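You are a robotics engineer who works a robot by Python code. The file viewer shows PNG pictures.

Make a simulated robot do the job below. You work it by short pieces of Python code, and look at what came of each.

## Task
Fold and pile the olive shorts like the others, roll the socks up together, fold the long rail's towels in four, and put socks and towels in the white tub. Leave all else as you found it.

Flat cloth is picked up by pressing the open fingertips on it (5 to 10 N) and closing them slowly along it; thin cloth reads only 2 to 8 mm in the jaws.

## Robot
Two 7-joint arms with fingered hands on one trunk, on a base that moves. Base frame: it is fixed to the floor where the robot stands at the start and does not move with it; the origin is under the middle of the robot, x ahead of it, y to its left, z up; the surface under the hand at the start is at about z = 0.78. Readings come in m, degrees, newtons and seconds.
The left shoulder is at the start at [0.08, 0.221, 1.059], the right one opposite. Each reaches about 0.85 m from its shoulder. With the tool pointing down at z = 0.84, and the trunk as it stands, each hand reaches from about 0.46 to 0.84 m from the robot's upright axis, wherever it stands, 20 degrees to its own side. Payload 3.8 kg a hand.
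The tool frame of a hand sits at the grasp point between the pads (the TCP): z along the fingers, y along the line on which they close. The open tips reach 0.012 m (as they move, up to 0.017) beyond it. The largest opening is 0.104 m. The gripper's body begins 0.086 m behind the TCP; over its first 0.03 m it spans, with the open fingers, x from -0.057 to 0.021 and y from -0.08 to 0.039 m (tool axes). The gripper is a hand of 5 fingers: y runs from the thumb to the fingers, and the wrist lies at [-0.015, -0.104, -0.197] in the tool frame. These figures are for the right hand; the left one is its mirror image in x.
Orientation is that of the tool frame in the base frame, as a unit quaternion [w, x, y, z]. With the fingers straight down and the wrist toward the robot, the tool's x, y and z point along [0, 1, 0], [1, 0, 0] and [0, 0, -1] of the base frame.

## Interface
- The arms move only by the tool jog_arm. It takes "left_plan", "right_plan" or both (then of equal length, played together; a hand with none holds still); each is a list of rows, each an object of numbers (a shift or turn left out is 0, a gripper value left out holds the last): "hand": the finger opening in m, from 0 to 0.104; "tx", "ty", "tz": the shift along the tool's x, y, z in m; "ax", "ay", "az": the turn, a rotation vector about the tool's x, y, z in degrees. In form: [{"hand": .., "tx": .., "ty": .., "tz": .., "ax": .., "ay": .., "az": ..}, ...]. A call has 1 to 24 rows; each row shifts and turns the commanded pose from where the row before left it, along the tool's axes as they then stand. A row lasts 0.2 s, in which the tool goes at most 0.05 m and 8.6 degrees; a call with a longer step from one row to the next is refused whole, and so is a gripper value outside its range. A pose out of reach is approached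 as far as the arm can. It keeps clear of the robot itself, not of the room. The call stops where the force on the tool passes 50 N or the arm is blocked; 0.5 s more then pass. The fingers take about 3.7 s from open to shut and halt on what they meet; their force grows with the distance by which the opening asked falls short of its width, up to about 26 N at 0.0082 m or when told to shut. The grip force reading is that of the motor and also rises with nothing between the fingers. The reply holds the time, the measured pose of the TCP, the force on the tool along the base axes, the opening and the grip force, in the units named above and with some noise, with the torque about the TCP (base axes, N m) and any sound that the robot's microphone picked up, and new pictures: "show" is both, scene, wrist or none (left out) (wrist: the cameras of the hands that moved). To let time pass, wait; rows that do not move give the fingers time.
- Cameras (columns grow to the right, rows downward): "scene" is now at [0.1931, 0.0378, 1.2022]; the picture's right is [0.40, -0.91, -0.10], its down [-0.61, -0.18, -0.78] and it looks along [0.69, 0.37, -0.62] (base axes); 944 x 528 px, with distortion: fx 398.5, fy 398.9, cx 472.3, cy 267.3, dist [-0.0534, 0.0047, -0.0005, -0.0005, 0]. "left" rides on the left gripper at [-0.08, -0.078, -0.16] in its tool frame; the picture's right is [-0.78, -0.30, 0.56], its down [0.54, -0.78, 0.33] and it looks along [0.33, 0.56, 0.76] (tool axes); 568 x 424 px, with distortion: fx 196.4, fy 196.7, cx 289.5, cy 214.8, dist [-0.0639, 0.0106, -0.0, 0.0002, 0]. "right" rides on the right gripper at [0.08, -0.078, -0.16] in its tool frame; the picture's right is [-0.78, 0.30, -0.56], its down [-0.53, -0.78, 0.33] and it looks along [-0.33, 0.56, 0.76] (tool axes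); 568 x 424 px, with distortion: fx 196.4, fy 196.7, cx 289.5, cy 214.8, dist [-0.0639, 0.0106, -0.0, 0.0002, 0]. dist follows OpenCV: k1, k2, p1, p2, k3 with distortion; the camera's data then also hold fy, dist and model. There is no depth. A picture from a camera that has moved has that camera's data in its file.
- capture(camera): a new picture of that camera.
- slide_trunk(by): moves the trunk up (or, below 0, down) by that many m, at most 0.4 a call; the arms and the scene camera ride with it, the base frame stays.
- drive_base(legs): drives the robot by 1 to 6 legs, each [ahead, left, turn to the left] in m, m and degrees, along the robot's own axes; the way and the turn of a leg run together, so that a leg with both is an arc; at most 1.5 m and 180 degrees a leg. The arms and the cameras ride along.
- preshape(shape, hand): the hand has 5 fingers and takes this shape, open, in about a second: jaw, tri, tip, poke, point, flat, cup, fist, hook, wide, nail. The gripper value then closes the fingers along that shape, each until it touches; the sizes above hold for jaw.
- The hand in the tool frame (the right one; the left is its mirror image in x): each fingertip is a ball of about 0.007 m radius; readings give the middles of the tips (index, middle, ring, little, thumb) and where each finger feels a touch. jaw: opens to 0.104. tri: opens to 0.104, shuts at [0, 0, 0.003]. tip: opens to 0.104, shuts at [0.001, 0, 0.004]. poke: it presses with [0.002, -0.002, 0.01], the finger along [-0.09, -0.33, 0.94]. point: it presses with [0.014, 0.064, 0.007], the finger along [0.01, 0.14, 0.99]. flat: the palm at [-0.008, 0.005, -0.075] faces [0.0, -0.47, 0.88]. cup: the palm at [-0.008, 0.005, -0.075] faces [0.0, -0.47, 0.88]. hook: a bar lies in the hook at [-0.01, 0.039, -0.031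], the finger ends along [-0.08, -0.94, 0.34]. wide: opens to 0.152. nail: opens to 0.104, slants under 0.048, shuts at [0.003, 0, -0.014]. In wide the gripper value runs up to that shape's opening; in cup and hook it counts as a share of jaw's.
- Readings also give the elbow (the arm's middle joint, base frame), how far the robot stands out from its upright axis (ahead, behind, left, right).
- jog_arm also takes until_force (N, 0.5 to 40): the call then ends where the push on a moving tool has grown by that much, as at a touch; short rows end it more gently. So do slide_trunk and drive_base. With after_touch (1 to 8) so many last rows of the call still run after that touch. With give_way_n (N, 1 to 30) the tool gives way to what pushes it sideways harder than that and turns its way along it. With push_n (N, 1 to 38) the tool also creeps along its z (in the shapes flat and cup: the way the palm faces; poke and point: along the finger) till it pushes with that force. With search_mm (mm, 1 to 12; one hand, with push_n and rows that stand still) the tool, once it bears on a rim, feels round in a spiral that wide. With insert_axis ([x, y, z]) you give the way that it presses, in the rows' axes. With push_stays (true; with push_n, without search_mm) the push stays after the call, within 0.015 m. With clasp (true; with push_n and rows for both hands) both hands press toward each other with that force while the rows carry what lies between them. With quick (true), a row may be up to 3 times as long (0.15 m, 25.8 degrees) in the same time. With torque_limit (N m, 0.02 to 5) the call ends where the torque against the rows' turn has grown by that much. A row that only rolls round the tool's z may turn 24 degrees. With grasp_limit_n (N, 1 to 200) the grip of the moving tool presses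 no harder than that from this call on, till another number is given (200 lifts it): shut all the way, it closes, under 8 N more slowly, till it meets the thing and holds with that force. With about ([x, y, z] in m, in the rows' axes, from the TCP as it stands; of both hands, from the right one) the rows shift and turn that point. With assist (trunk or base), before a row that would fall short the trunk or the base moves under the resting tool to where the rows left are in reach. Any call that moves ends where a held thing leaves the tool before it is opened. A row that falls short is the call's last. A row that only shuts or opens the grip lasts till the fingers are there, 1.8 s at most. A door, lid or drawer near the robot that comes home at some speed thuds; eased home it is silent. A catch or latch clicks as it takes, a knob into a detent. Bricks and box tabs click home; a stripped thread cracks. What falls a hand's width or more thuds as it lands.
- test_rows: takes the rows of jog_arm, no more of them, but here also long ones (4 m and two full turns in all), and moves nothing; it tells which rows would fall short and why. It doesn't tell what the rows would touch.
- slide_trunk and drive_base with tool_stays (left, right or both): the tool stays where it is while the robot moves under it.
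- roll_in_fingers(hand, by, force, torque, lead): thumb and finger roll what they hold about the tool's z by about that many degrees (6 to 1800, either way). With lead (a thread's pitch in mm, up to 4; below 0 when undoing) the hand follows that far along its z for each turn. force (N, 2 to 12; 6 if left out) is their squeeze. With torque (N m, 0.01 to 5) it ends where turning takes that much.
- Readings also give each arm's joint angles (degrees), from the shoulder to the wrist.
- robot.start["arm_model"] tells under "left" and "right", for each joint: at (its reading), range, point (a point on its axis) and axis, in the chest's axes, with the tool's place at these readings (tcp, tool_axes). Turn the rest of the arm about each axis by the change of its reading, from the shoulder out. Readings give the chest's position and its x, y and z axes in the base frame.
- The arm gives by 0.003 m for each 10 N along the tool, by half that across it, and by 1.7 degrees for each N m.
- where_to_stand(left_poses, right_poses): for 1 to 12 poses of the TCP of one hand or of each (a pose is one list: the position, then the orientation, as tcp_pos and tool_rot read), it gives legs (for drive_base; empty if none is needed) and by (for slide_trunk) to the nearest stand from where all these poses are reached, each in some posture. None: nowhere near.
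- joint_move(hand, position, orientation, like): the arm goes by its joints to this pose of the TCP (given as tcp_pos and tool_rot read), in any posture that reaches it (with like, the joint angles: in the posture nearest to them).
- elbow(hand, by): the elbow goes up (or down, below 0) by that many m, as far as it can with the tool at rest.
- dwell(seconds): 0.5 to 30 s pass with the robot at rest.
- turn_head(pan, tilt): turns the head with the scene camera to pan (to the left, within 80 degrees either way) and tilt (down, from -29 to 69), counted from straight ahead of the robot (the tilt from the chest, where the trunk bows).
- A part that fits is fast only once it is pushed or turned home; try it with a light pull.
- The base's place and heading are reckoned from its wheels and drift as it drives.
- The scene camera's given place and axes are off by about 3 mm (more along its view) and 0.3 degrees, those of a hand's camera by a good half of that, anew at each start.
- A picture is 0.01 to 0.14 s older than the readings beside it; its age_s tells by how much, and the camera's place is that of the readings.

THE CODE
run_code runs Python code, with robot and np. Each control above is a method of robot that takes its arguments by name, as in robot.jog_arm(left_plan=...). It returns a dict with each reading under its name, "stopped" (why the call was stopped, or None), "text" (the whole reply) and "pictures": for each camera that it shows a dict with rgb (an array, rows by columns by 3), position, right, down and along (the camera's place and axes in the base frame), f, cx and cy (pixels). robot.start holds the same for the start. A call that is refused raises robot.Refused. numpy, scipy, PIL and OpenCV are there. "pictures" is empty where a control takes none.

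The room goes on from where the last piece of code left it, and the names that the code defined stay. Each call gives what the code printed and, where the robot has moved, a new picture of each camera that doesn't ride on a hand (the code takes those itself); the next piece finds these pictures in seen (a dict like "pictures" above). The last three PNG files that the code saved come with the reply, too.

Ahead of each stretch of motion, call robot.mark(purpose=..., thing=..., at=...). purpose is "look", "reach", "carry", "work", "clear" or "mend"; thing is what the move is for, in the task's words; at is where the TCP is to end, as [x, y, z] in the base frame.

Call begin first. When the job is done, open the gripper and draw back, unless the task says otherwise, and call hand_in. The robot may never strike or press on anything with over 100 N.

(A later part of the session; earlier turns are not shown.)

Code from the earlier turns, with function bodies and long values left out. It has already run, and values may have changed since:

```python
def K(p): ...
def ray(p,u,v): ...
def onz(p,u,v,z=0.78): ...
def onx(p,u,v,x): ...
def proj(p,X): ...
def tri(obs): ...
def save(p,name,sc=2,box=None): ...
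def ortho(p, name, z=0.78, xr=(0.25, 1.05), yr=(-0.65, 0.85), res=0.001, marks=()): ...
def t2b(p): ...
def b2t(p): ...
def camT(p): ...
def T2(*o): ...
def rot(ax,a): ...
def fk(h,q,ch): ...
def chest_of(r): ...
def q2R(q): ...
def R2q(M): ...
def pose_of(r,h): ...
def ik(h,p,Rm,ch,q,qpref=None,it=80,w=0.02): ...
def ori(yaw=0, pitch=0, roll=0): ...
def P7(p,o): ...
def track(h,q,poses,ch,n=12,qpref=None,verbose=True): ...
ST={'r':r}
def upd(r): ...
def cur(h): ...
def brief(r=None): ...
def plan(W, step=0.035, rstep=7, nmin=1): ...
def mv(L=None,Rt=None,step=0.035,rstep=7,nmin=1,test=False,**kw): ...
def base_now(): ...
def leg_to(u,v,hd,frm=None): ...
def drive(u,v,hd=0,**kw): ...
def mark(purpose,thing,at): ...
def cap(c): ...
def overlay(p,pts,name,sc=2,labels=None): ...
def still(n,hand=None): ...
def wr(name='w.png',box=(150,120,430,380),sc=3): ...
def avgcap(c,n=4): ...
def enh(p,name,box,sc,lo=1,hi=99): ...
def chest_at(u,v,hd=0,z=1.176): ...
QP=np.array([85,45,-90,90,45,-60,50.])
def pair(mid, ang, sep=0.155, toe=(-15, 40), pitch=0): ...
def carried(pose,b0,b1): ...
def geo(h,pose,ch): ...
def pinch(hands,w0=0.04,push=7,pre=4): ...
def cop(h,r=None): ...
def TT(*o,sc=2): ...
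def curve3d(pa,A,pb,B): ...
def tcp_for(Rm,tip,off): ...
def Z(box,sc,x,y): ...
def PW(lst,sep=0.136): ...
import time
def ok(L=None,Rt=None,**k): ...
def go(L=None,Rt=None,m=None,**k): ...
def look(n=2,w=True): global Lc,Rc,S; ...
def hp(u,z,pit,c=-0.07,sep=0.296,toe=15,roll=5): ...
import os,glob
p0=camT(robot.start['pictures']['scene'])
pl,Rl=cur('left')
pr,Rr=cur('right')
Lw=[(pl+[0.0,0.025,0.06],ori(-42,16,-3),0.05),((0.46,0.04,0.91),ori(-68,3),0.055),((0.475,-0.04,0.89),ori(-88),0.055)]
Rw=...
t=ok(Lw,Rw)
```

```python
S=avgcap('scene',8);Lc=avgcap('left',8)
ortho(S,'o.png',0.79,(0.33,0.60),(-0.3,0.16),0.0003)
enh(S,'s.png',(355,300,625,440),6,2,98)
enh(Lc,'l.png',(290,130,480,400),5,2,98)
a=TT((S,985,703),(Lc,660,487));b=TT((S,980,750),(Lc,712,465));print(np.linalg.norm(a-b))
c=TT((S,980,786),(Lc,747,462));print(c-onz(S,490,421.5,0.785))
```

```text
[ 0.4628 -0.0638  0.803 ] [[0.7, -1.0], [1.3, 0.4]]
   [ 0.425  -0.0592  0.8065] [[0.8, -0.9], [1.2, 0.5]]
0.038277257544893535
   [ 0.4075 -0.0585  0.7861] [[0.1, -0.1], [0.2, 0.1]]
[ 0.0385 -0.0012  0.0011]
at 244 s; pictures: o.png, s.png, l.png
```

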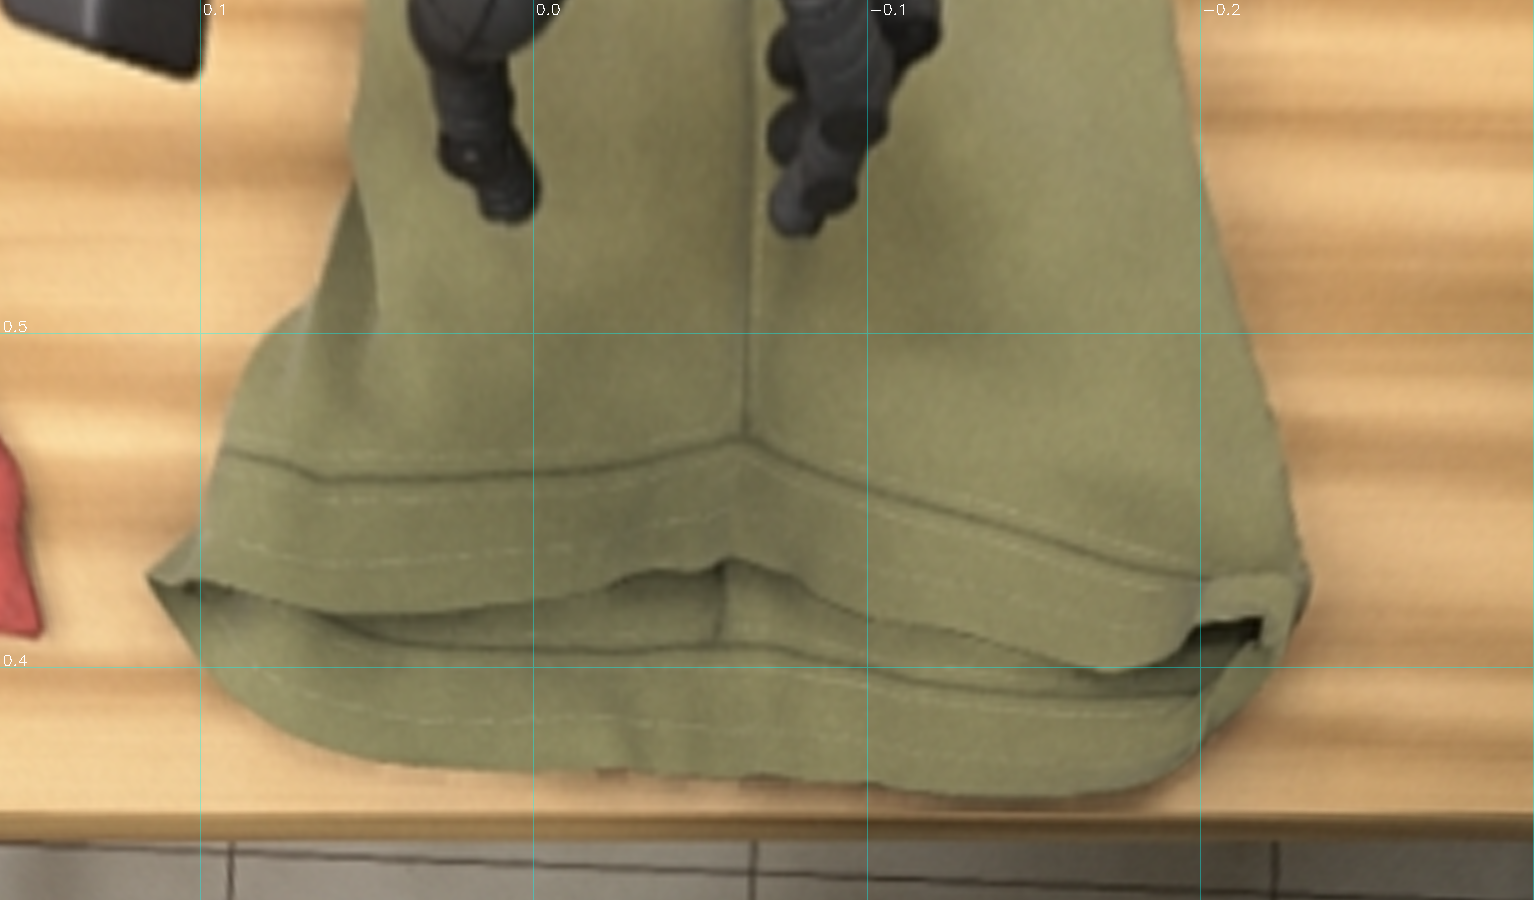

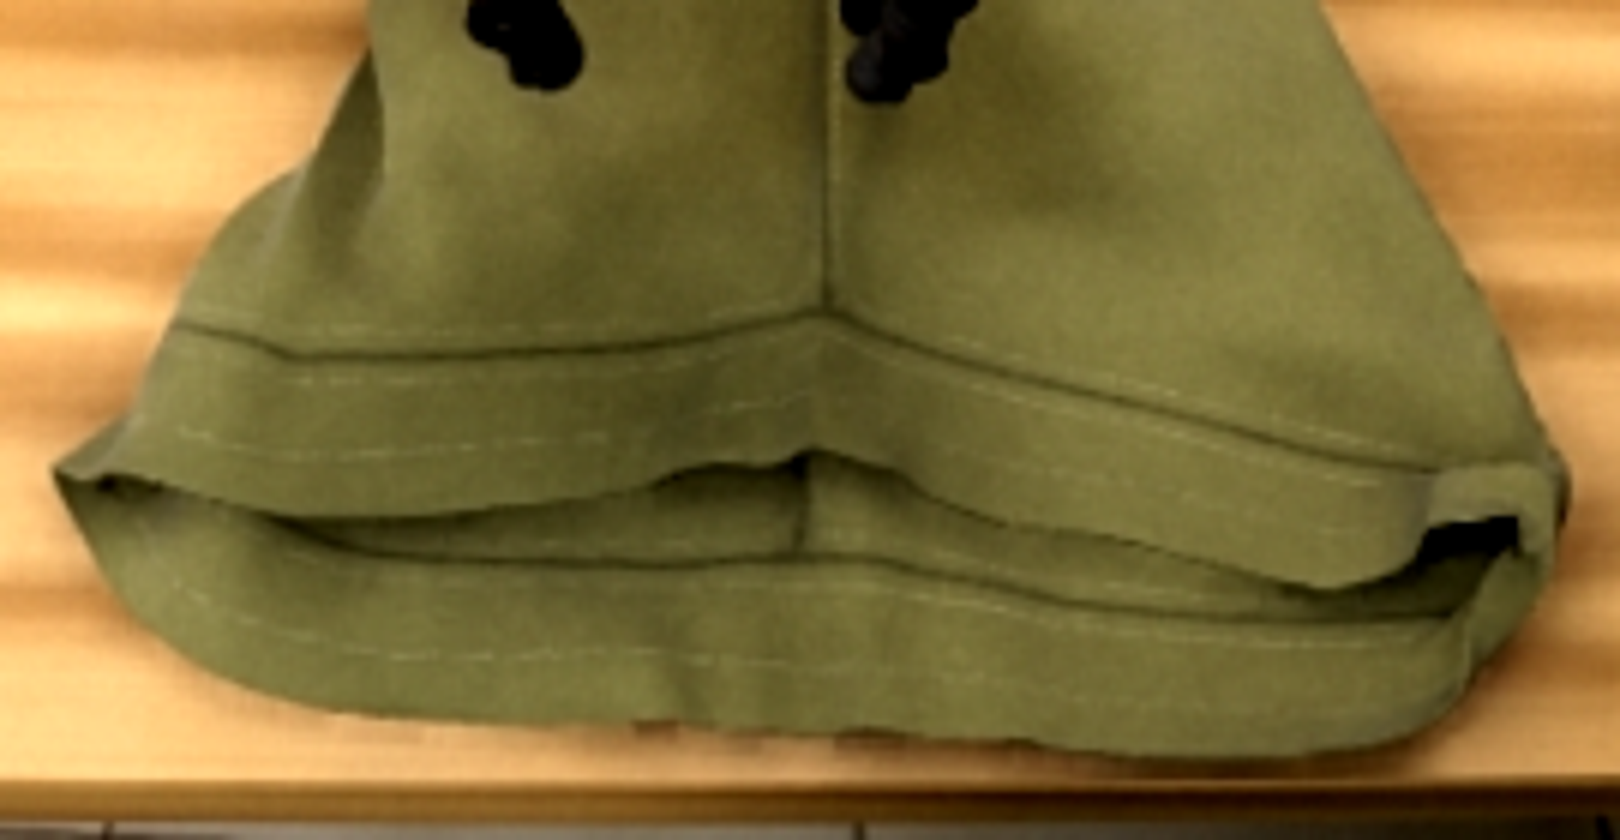

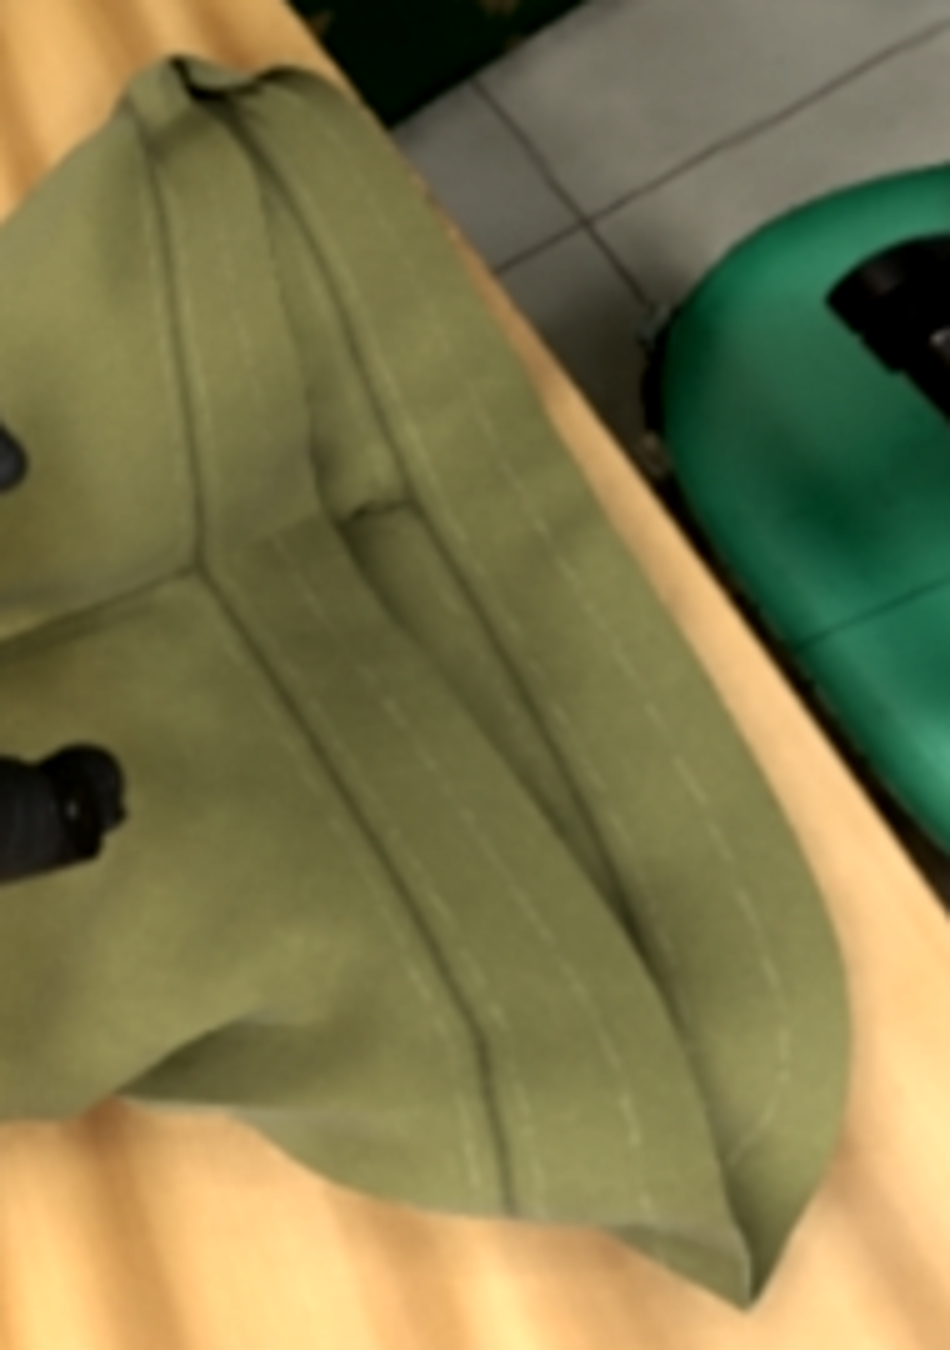

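```python
r=go([((0.450,-0.060,0.84),ori(-90),0.05),((0.446,-0.061,0.80),ori(-90),0.05)],None,('reach','olive shorts'),step=0.025)
r=pinch(['left'],w0=0.05,push=6,pre=3);brief()
r=go([((0.45,-0.06,0.87),ori(-90))],None,('mend','olive shorts',(0.58,0.07,1.30)),step=0.02)
look(2)
```

```text
left [ 0.4466 -0.0612  0.8002] z [-0. -0. -1.] y [-0. -1.  0.] F [ 0.1285  0.0591 -0.1   ] w 0.0504 g 0.0 q [95, 31, -117, 103, 102, -29, -30] elb [0.35 0.32 1.15]
right [ 0.5006 -0.3406  1.0192] z [-0.29  0.8  -0.53] y [0.94 0.34 0.  ] F [ 0.3713  0.7156 -0.1   ] w 0.0795 g 0.0 q [-23, 130, -13, 93, 33, 64, 124] elb [ 0.21 -0.48  1.31]
t 245.8 base [ 0.0488 -0.0367] -0.3 chest z 1.1734
left [ 0.4459 -0.0617  0.7932] z [ 0.   -0.01 -1.  ] y [-0.   -1.    0.01] F [ 1.57   -0.3675  7.2   ] w 0.0098 g 26.1 q [94, 31, -117, 102, 102, -28, -31] elb [0.35 0.31 1.14]
right [ 0.4997 -0.3404  1.0196] z [-0.29  0.8  -0.53] y [0.94 0.34 0.  ] F [ 0.2429  0.6565 -0.1   ] w 0.0795 g 0.0 q [-23, 130, -13, 93, 33, 64, 124] elb [ 0.21 -0.48  1.31]
t 250.7 base [ 0.0488 -0.0367] -0.3 chest z 1.1735
left [ 0.4493 -0.0598  0.8671] z [ 0.  0. -1.] y [-0. -1.  0.] F [ 0.6912 -0.1491 -1.    ] w 0.0073 g 25.9 q [101, 35, -113, 108, 105, -35, -28] elb [0.35 0.33 1.18]
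right [ 0.5005 -0.3405  1.0193] z [-0.29  0.8  -0.53] y [0.94 0.34 0.  ] F [ 0.2429  0.6565 -0.3   ] w 0.0795 g 0.0 q [-23, 130, -13, 93, 33, 64, 124] elb [ 0.21 -0.48  1.31]
t 252.1 base [ 0.0488 -0.0367] -0.3 chest z 1.1743
at 252 s; pictures: scene, s.png, l.png, r.png
```

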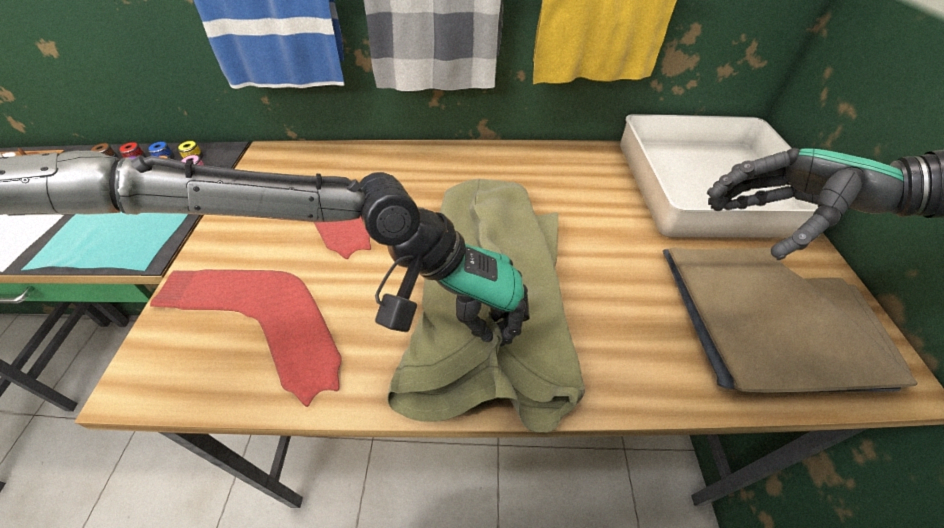

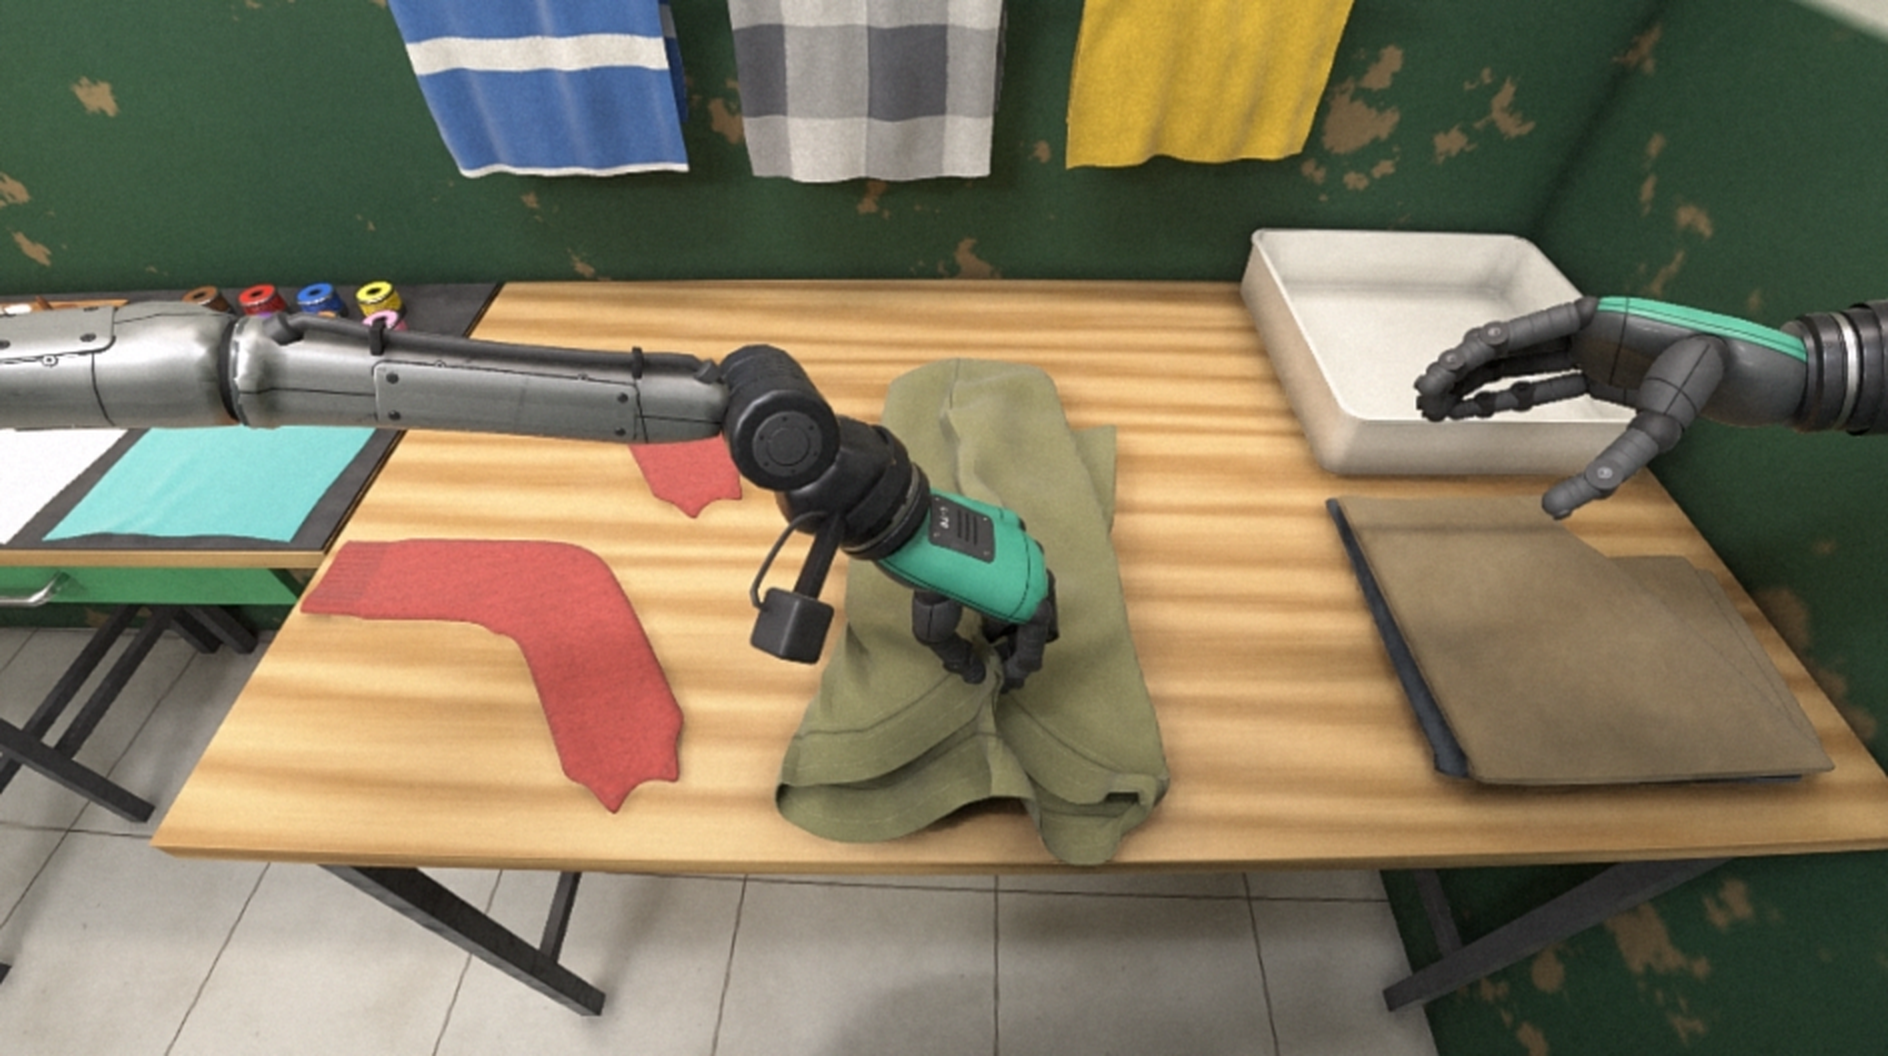

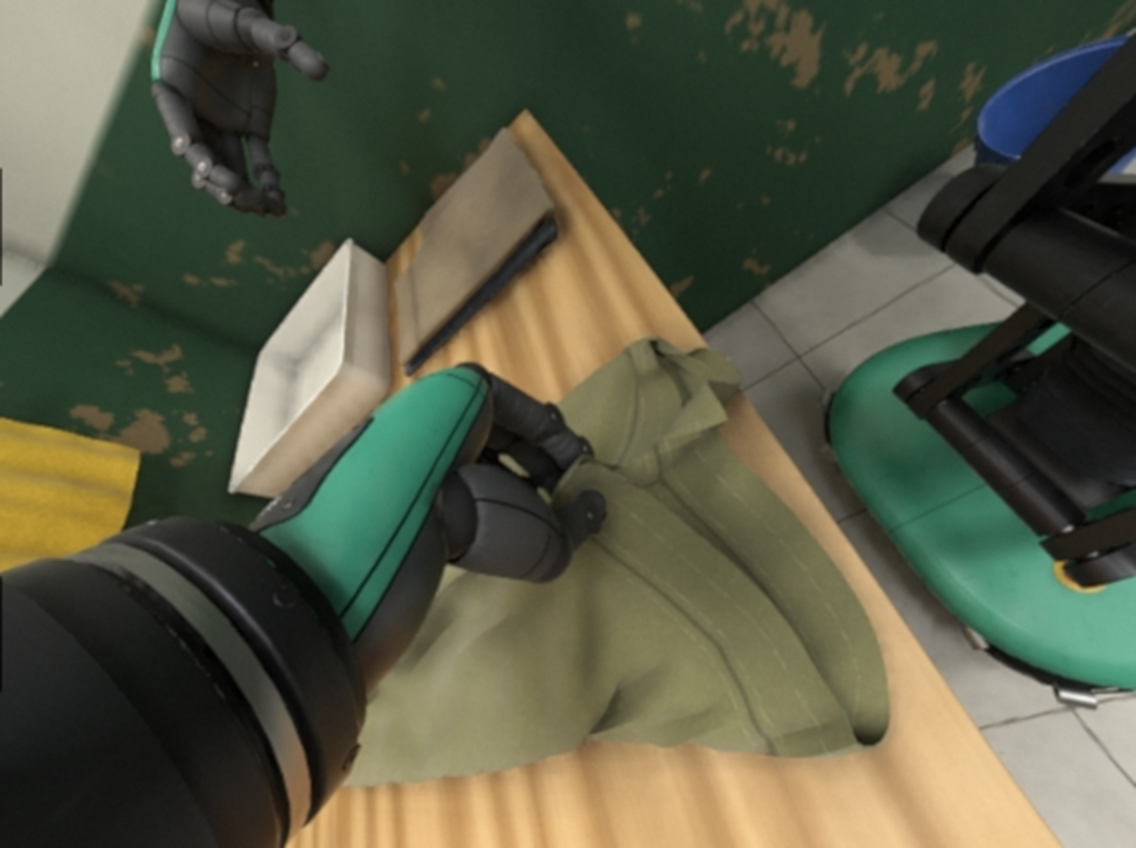

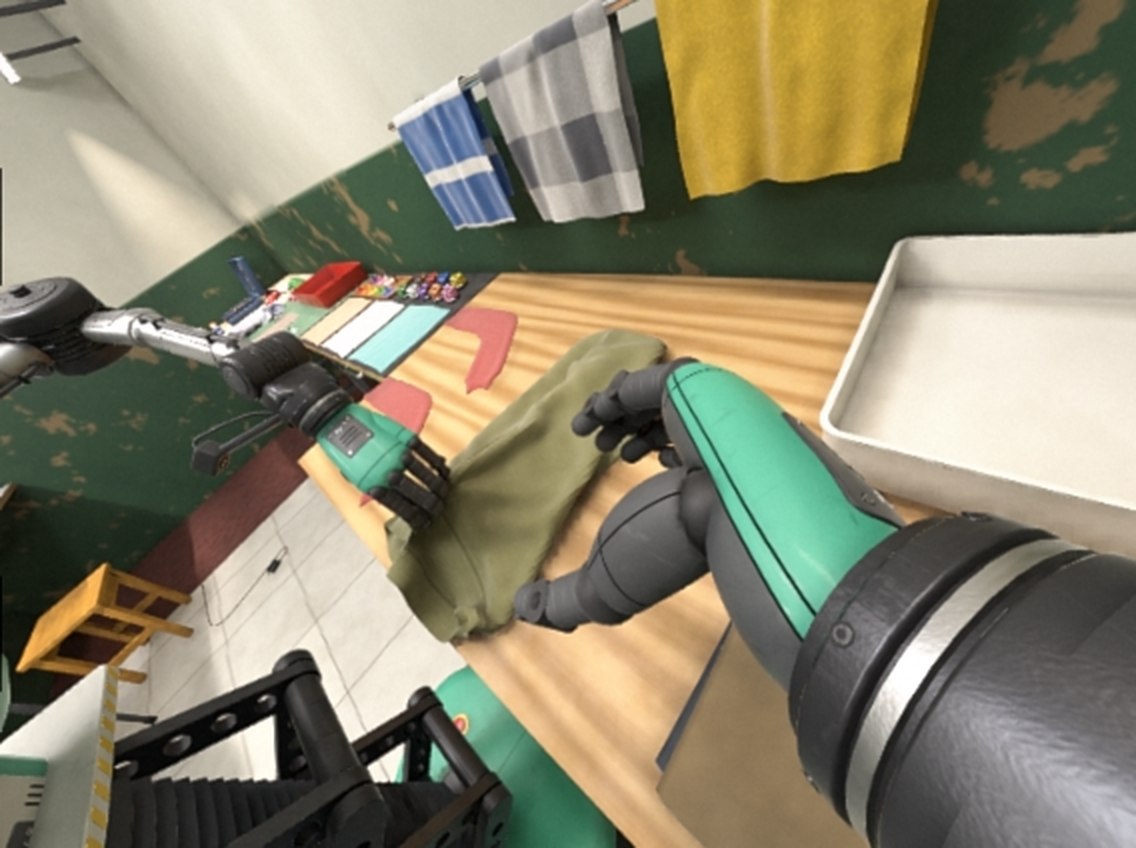

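```python
Lw=[((0.53,-0.04,1.05),ori(-70)),((0.58,0.0,1.20),ori(-40,10,-10)),((0.60,0.04,1.31),ori(-15,20,-22))]
r=go(Lw,None,step=0.035);time.sleep(2);look(2)
```

```text
left [0.5993 0.0383 1.3102] z [ 0.21 -0.44 -0.87] y [ 0.91 -0.25  0.34] F [ 0.7015  0.167  -2.7   ] w 0.0059 g 25.8 q [144, 46, -106, 94, 108, -48, 41] elb [0.25 0.38 1.33]
right [ 0.5006 -0.3405  1.0192] z [-0.29  0.8  -0.53] y [0.94 0.34 0.  ] F [ 0.0553  0.7259 -0.1   ] w 0.0795 g 0.0 q [-23, 130, -13, 93, 33, 64, 124] elb [ 0.21 -0.48  1.31]
t 256.4 base [ 0.0488 -0.0367] -0.3 chest z 1.1745
at 260 s; pictures: scene, s.png, l.png, r.png
```

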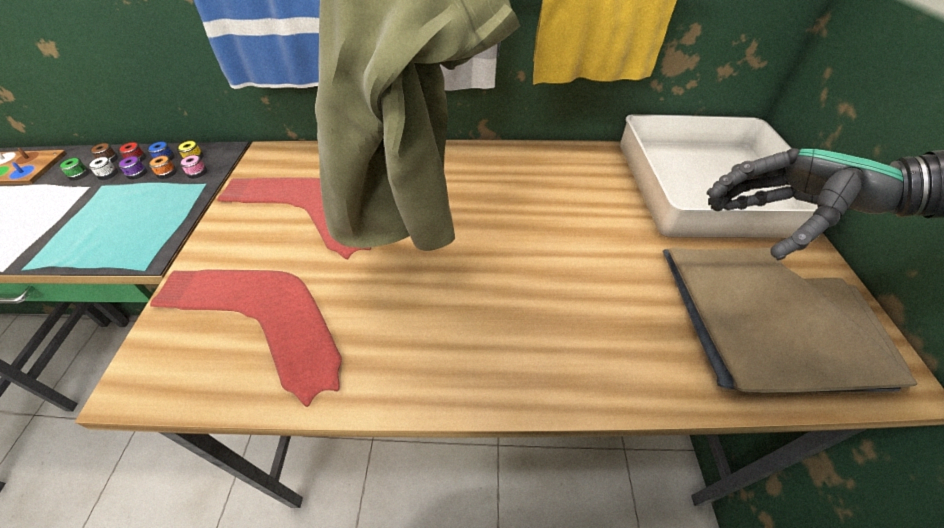

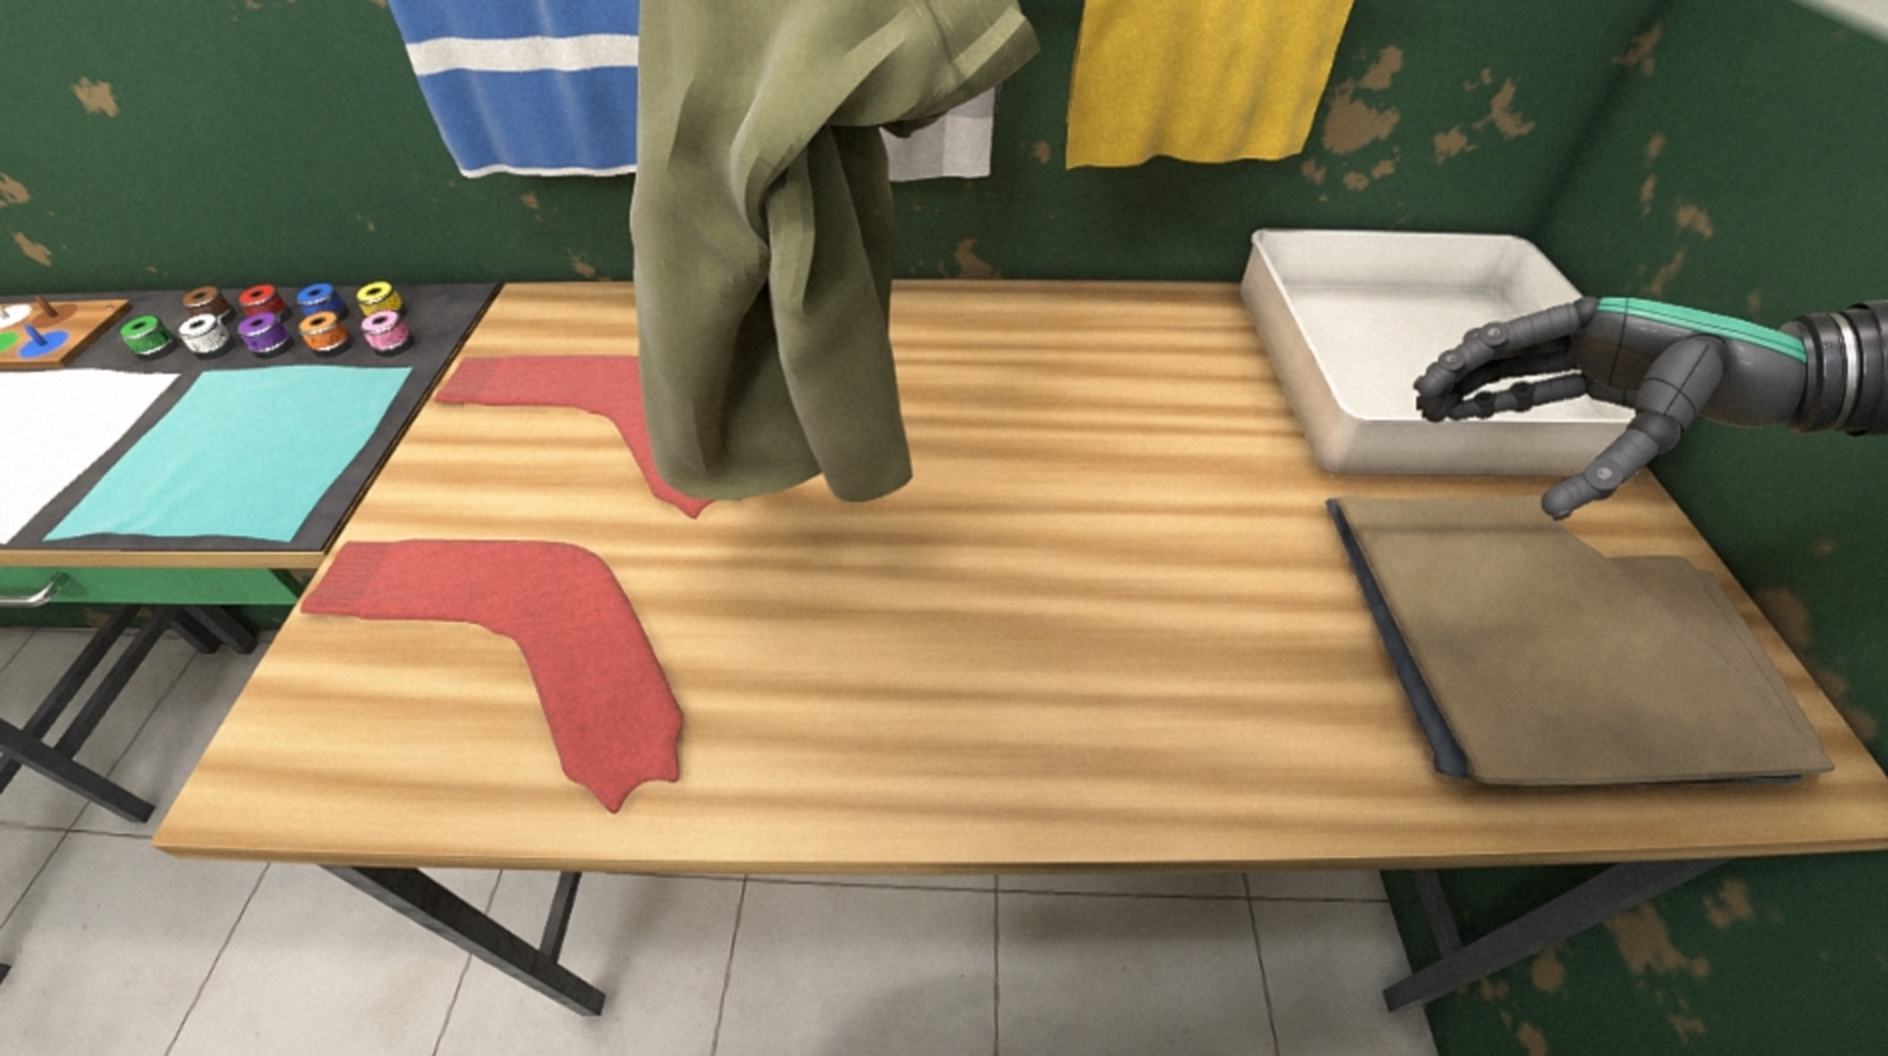

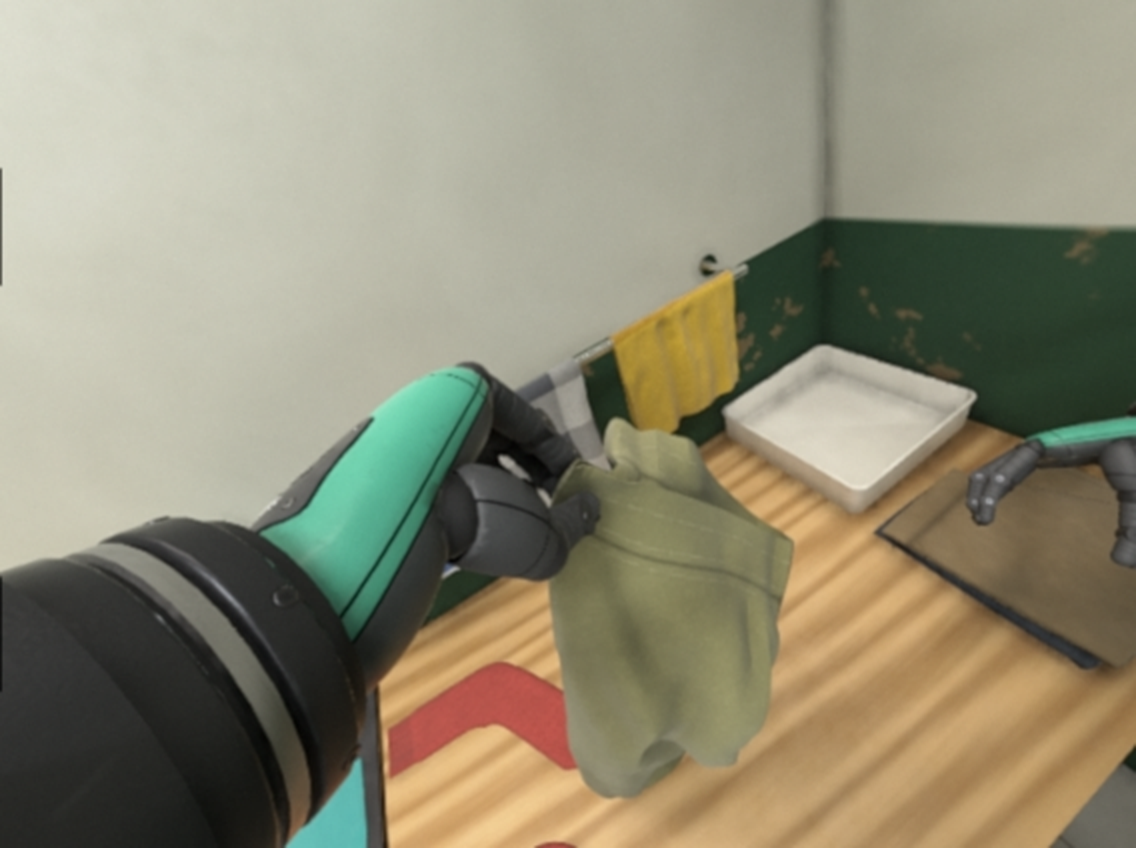

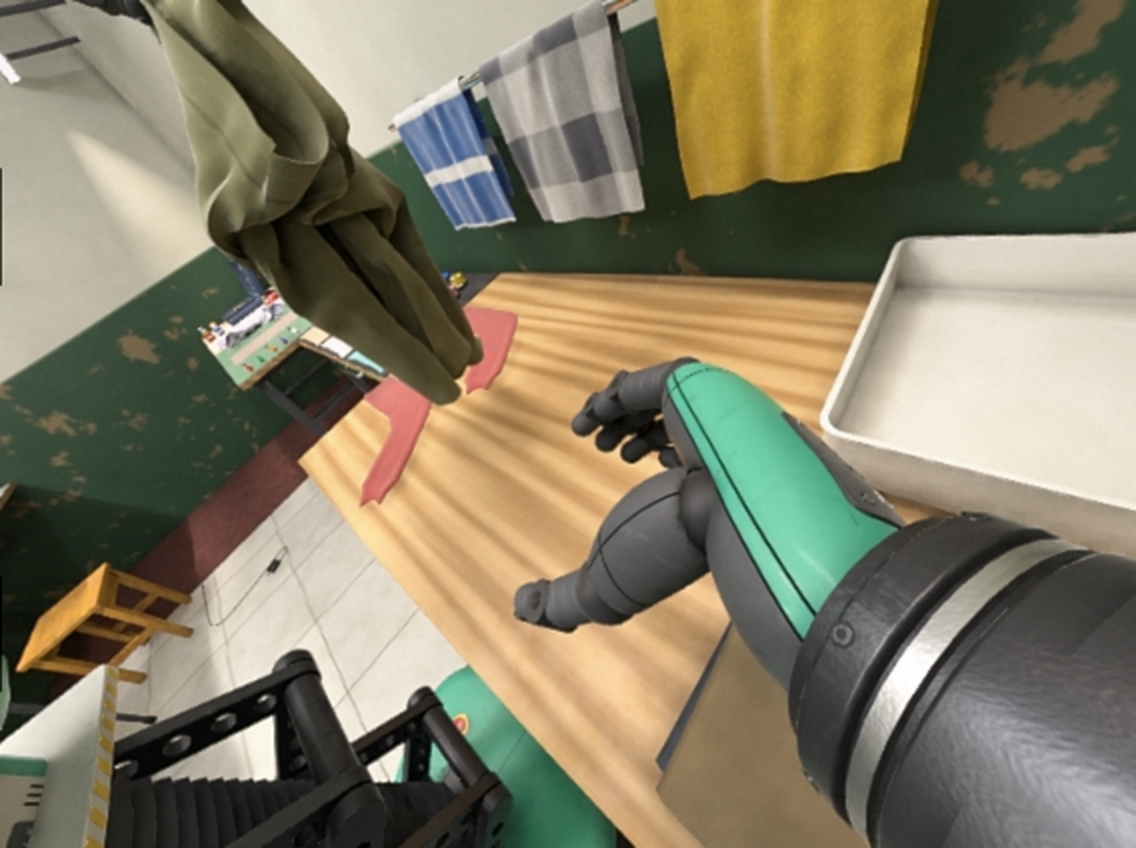

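```python
ch=chest_at(0.049,-0.037,0,1.174)
tg=((0.58,-0.21,1.25),ori(20,0,60))
q,ep,er,pts=ik('right',np.array(tg[0]),tg[1],ch,[100,70,-90,100,130,-40,0],qpref=QP);print(np.round(q),ep,er,np.round(pts[3],2))
q2=np.array(ST['r']['right_joint angles'],float)
for t in np.linspace(0,1,7):
    p,Rm,pp,_=fk('right',q2+(q-q2)*t,ch);print(np.round(p,2),'elb',np.round(pp[3],2),'wr',np.round(pp[5],2))
print(ok(None,[tg]))
```

```text
[ 92.  59. -56.  84. 129. -70.  29.] 6.753223014464259e-16 2.350824294275517e-14 [ 0.27 -0.5   1.17]
[ 0.5  -0.34  1.02] elb [ 0.21 -0.49  1.31] wr [ 0.46 -0.54  1.11]
[ 0.6  -0.45  1.09] elb [ 0.15 -0.52  1.29] wr [ 0.43 -0.59  1.14]
[ 0.64 -0.56  1.13] elb [ 0.11 -0.54  1.24] wr [ 0.42 -0.61  1.15]
[ 0.66 -0.58  1.11] elb [ 0.11 -0.55  1.19] wr [ 0.44 -0.6   1.15]
[ 0.68 -0.5   1.11] elb [ 0.15 -0.55  1.15] wr [ 0.48 -0.56  1.18]
[ 0.67 -0.35  1.16] elb [ 0.21 -0.53  1.14] wr [ 0.52 -0.5   1.24]
[ 0.58 -0.21  1.25] elb [ 0.27 -0.5   1.17] wr [ 0.54 -0.41  1.34]
every row is in reach
at 264 s; pictures: scene
```

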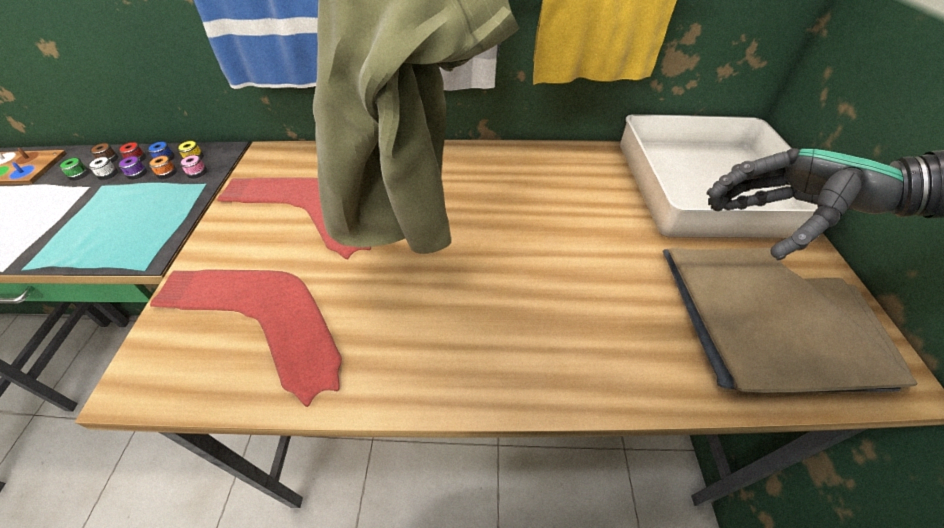

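```python
for t in np.linspace(0,1,11):
    p,Rm,pp,_=fk('right',q2+(q-q2)*t,ch);print(np.round(p,2),'cam',np.round(p+Rm@[0.08,-0.078,-0.16],2),'wr',np.round(pp[5],2))
qq=track('right',q2,[tg,((0.58,-0.05,1.27),ori(20,0,60)),((0.64,-0.25,1.28),ori(15,30,20)),((0.83,-0.25,1.28),ori(15,50,10)),((0.44,-0.25,0.84),ori(28,30,5))],ch)
```

```text
[ 0.5  -0.34  1.02] cam [ 0.46 -0.46  1.17] wr [ 0.46 -0.54  1.11]
[ 0.57 -0.4   1.07] cam [ 0.45 -0.49  1.2 ] wr [ 0.44 -0.58  1.14]
[ 0.61 -0.48  1.11] cam [ 0.45 -0.52  1.21] wr [ 0.43 -0.6   1.15]
[ 0.63 -0.54  1.13] cam [ 0.46 -0.54  1.22] wr [ 0.42 -0.61  1.15]
[ 0.64 -0.58  1.13] cam [ 0.48 -0.56  1.22] wr [ 0.42 -0.61  1.15]
[ 0.66 -0.58  1.11] cam [ 0.5  -0.57  1.23] wr [ 0.44 -0.6   1.15]
[ 0.67 -0.55  1.1 ] cam [ 0.53 -0.55  1.24] wr [ 0.46 -0.58  1.16]
[ 0.69 -0.47  1.11] cam [ 0.56 -0.51  1.26] wr [ 0.49 -0.55  1.18]
[ 0.68 -0.38  1.15] cam [ 0.57 -0.46  1.29] wr [ 0.52 -0.51  1.22]
[ 0.64 -0.29  1.2 ] cam [ 0.57 -0.39  1.34] wr [ 0.54 -0.47  1.27]
[ 0.58 -0.21  1.25] cam [ 0.54 -0.33  1.4 ] wr [ 0.54 -0.41  1.34]
right [ 0.58 -0.21  1.25] [-16. 145.  10.  84.  33.  62. 159.] err (0, 0) elbow [ 0.22 -0.42  1.38]
right [ 0.58 -0.05  1.27] [-24. 145.  35.  93.  24.  38. 170.] err (np.float64(0.0121), np.float64(3.4)) elbow [ 0.24 -0.41  1.37]
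right [ 0.64 -0.25  1.28] [ -4. 138.  17.  95.  -3.  23. 154.] err (np.float64(0.0094), np.float64(2.6)) elbow [ 0.17 -0.45  1.38]
right [ 0.83 -0.25  1.28] [-50. 144.  55.  58.  -4.  10. 130.] err (0, 0) elbow [ 0.31 -0.41  1.29]
right [ 0.44 -0.25  0.84] [-46.  71.  12. 132. -20.  -6.  77.] err (0, 0) elbow [ 0.04 -0.54  1.09]
at 264 s; pictures: none, as the robot has not moved
```

```python
mark('mend','olive shorts',tg[0])
pp=P7(np.array(tg[0]),tg[1])
try:
    r=upd(robot.joint_move(hand='right',position=pp[:3],orientation=pp[3:],like=[float(x) for x in q]));brief()
    r=upd(robot.turn_head(pan=0,tilt=14));look(2)
except robot.Refused as e: print(e)
```

```text
left [0.5995 0.038  1.3099] z [ 0.21 -0.44 -0.87] y [ 0.91 -0.25  0.34] F [ 0.7362  0.2608 -2.6   ] w 0.0059 g 25.7 q [144, 46, -106, 94, 108, -48, 41] elb [0.25 0.38 1.33]
right [ 0.5796 -0.2105  1.2498] z [-0.29  0.82 -0.5 ] y [0.94 0.34 0.  ] F [-0.167   0.7015 -0.1   ] w 0.0795 g 0.1 q [-18, 141, 15, 83, 26, 60, 163] elb [ 0.21 -0.43  1.37]
t 266.1 base [ 0.0488 -0.0367] -0.3 chest z 1.174
at 269 s; pictures: scene, s.png, l.png, r.png
```

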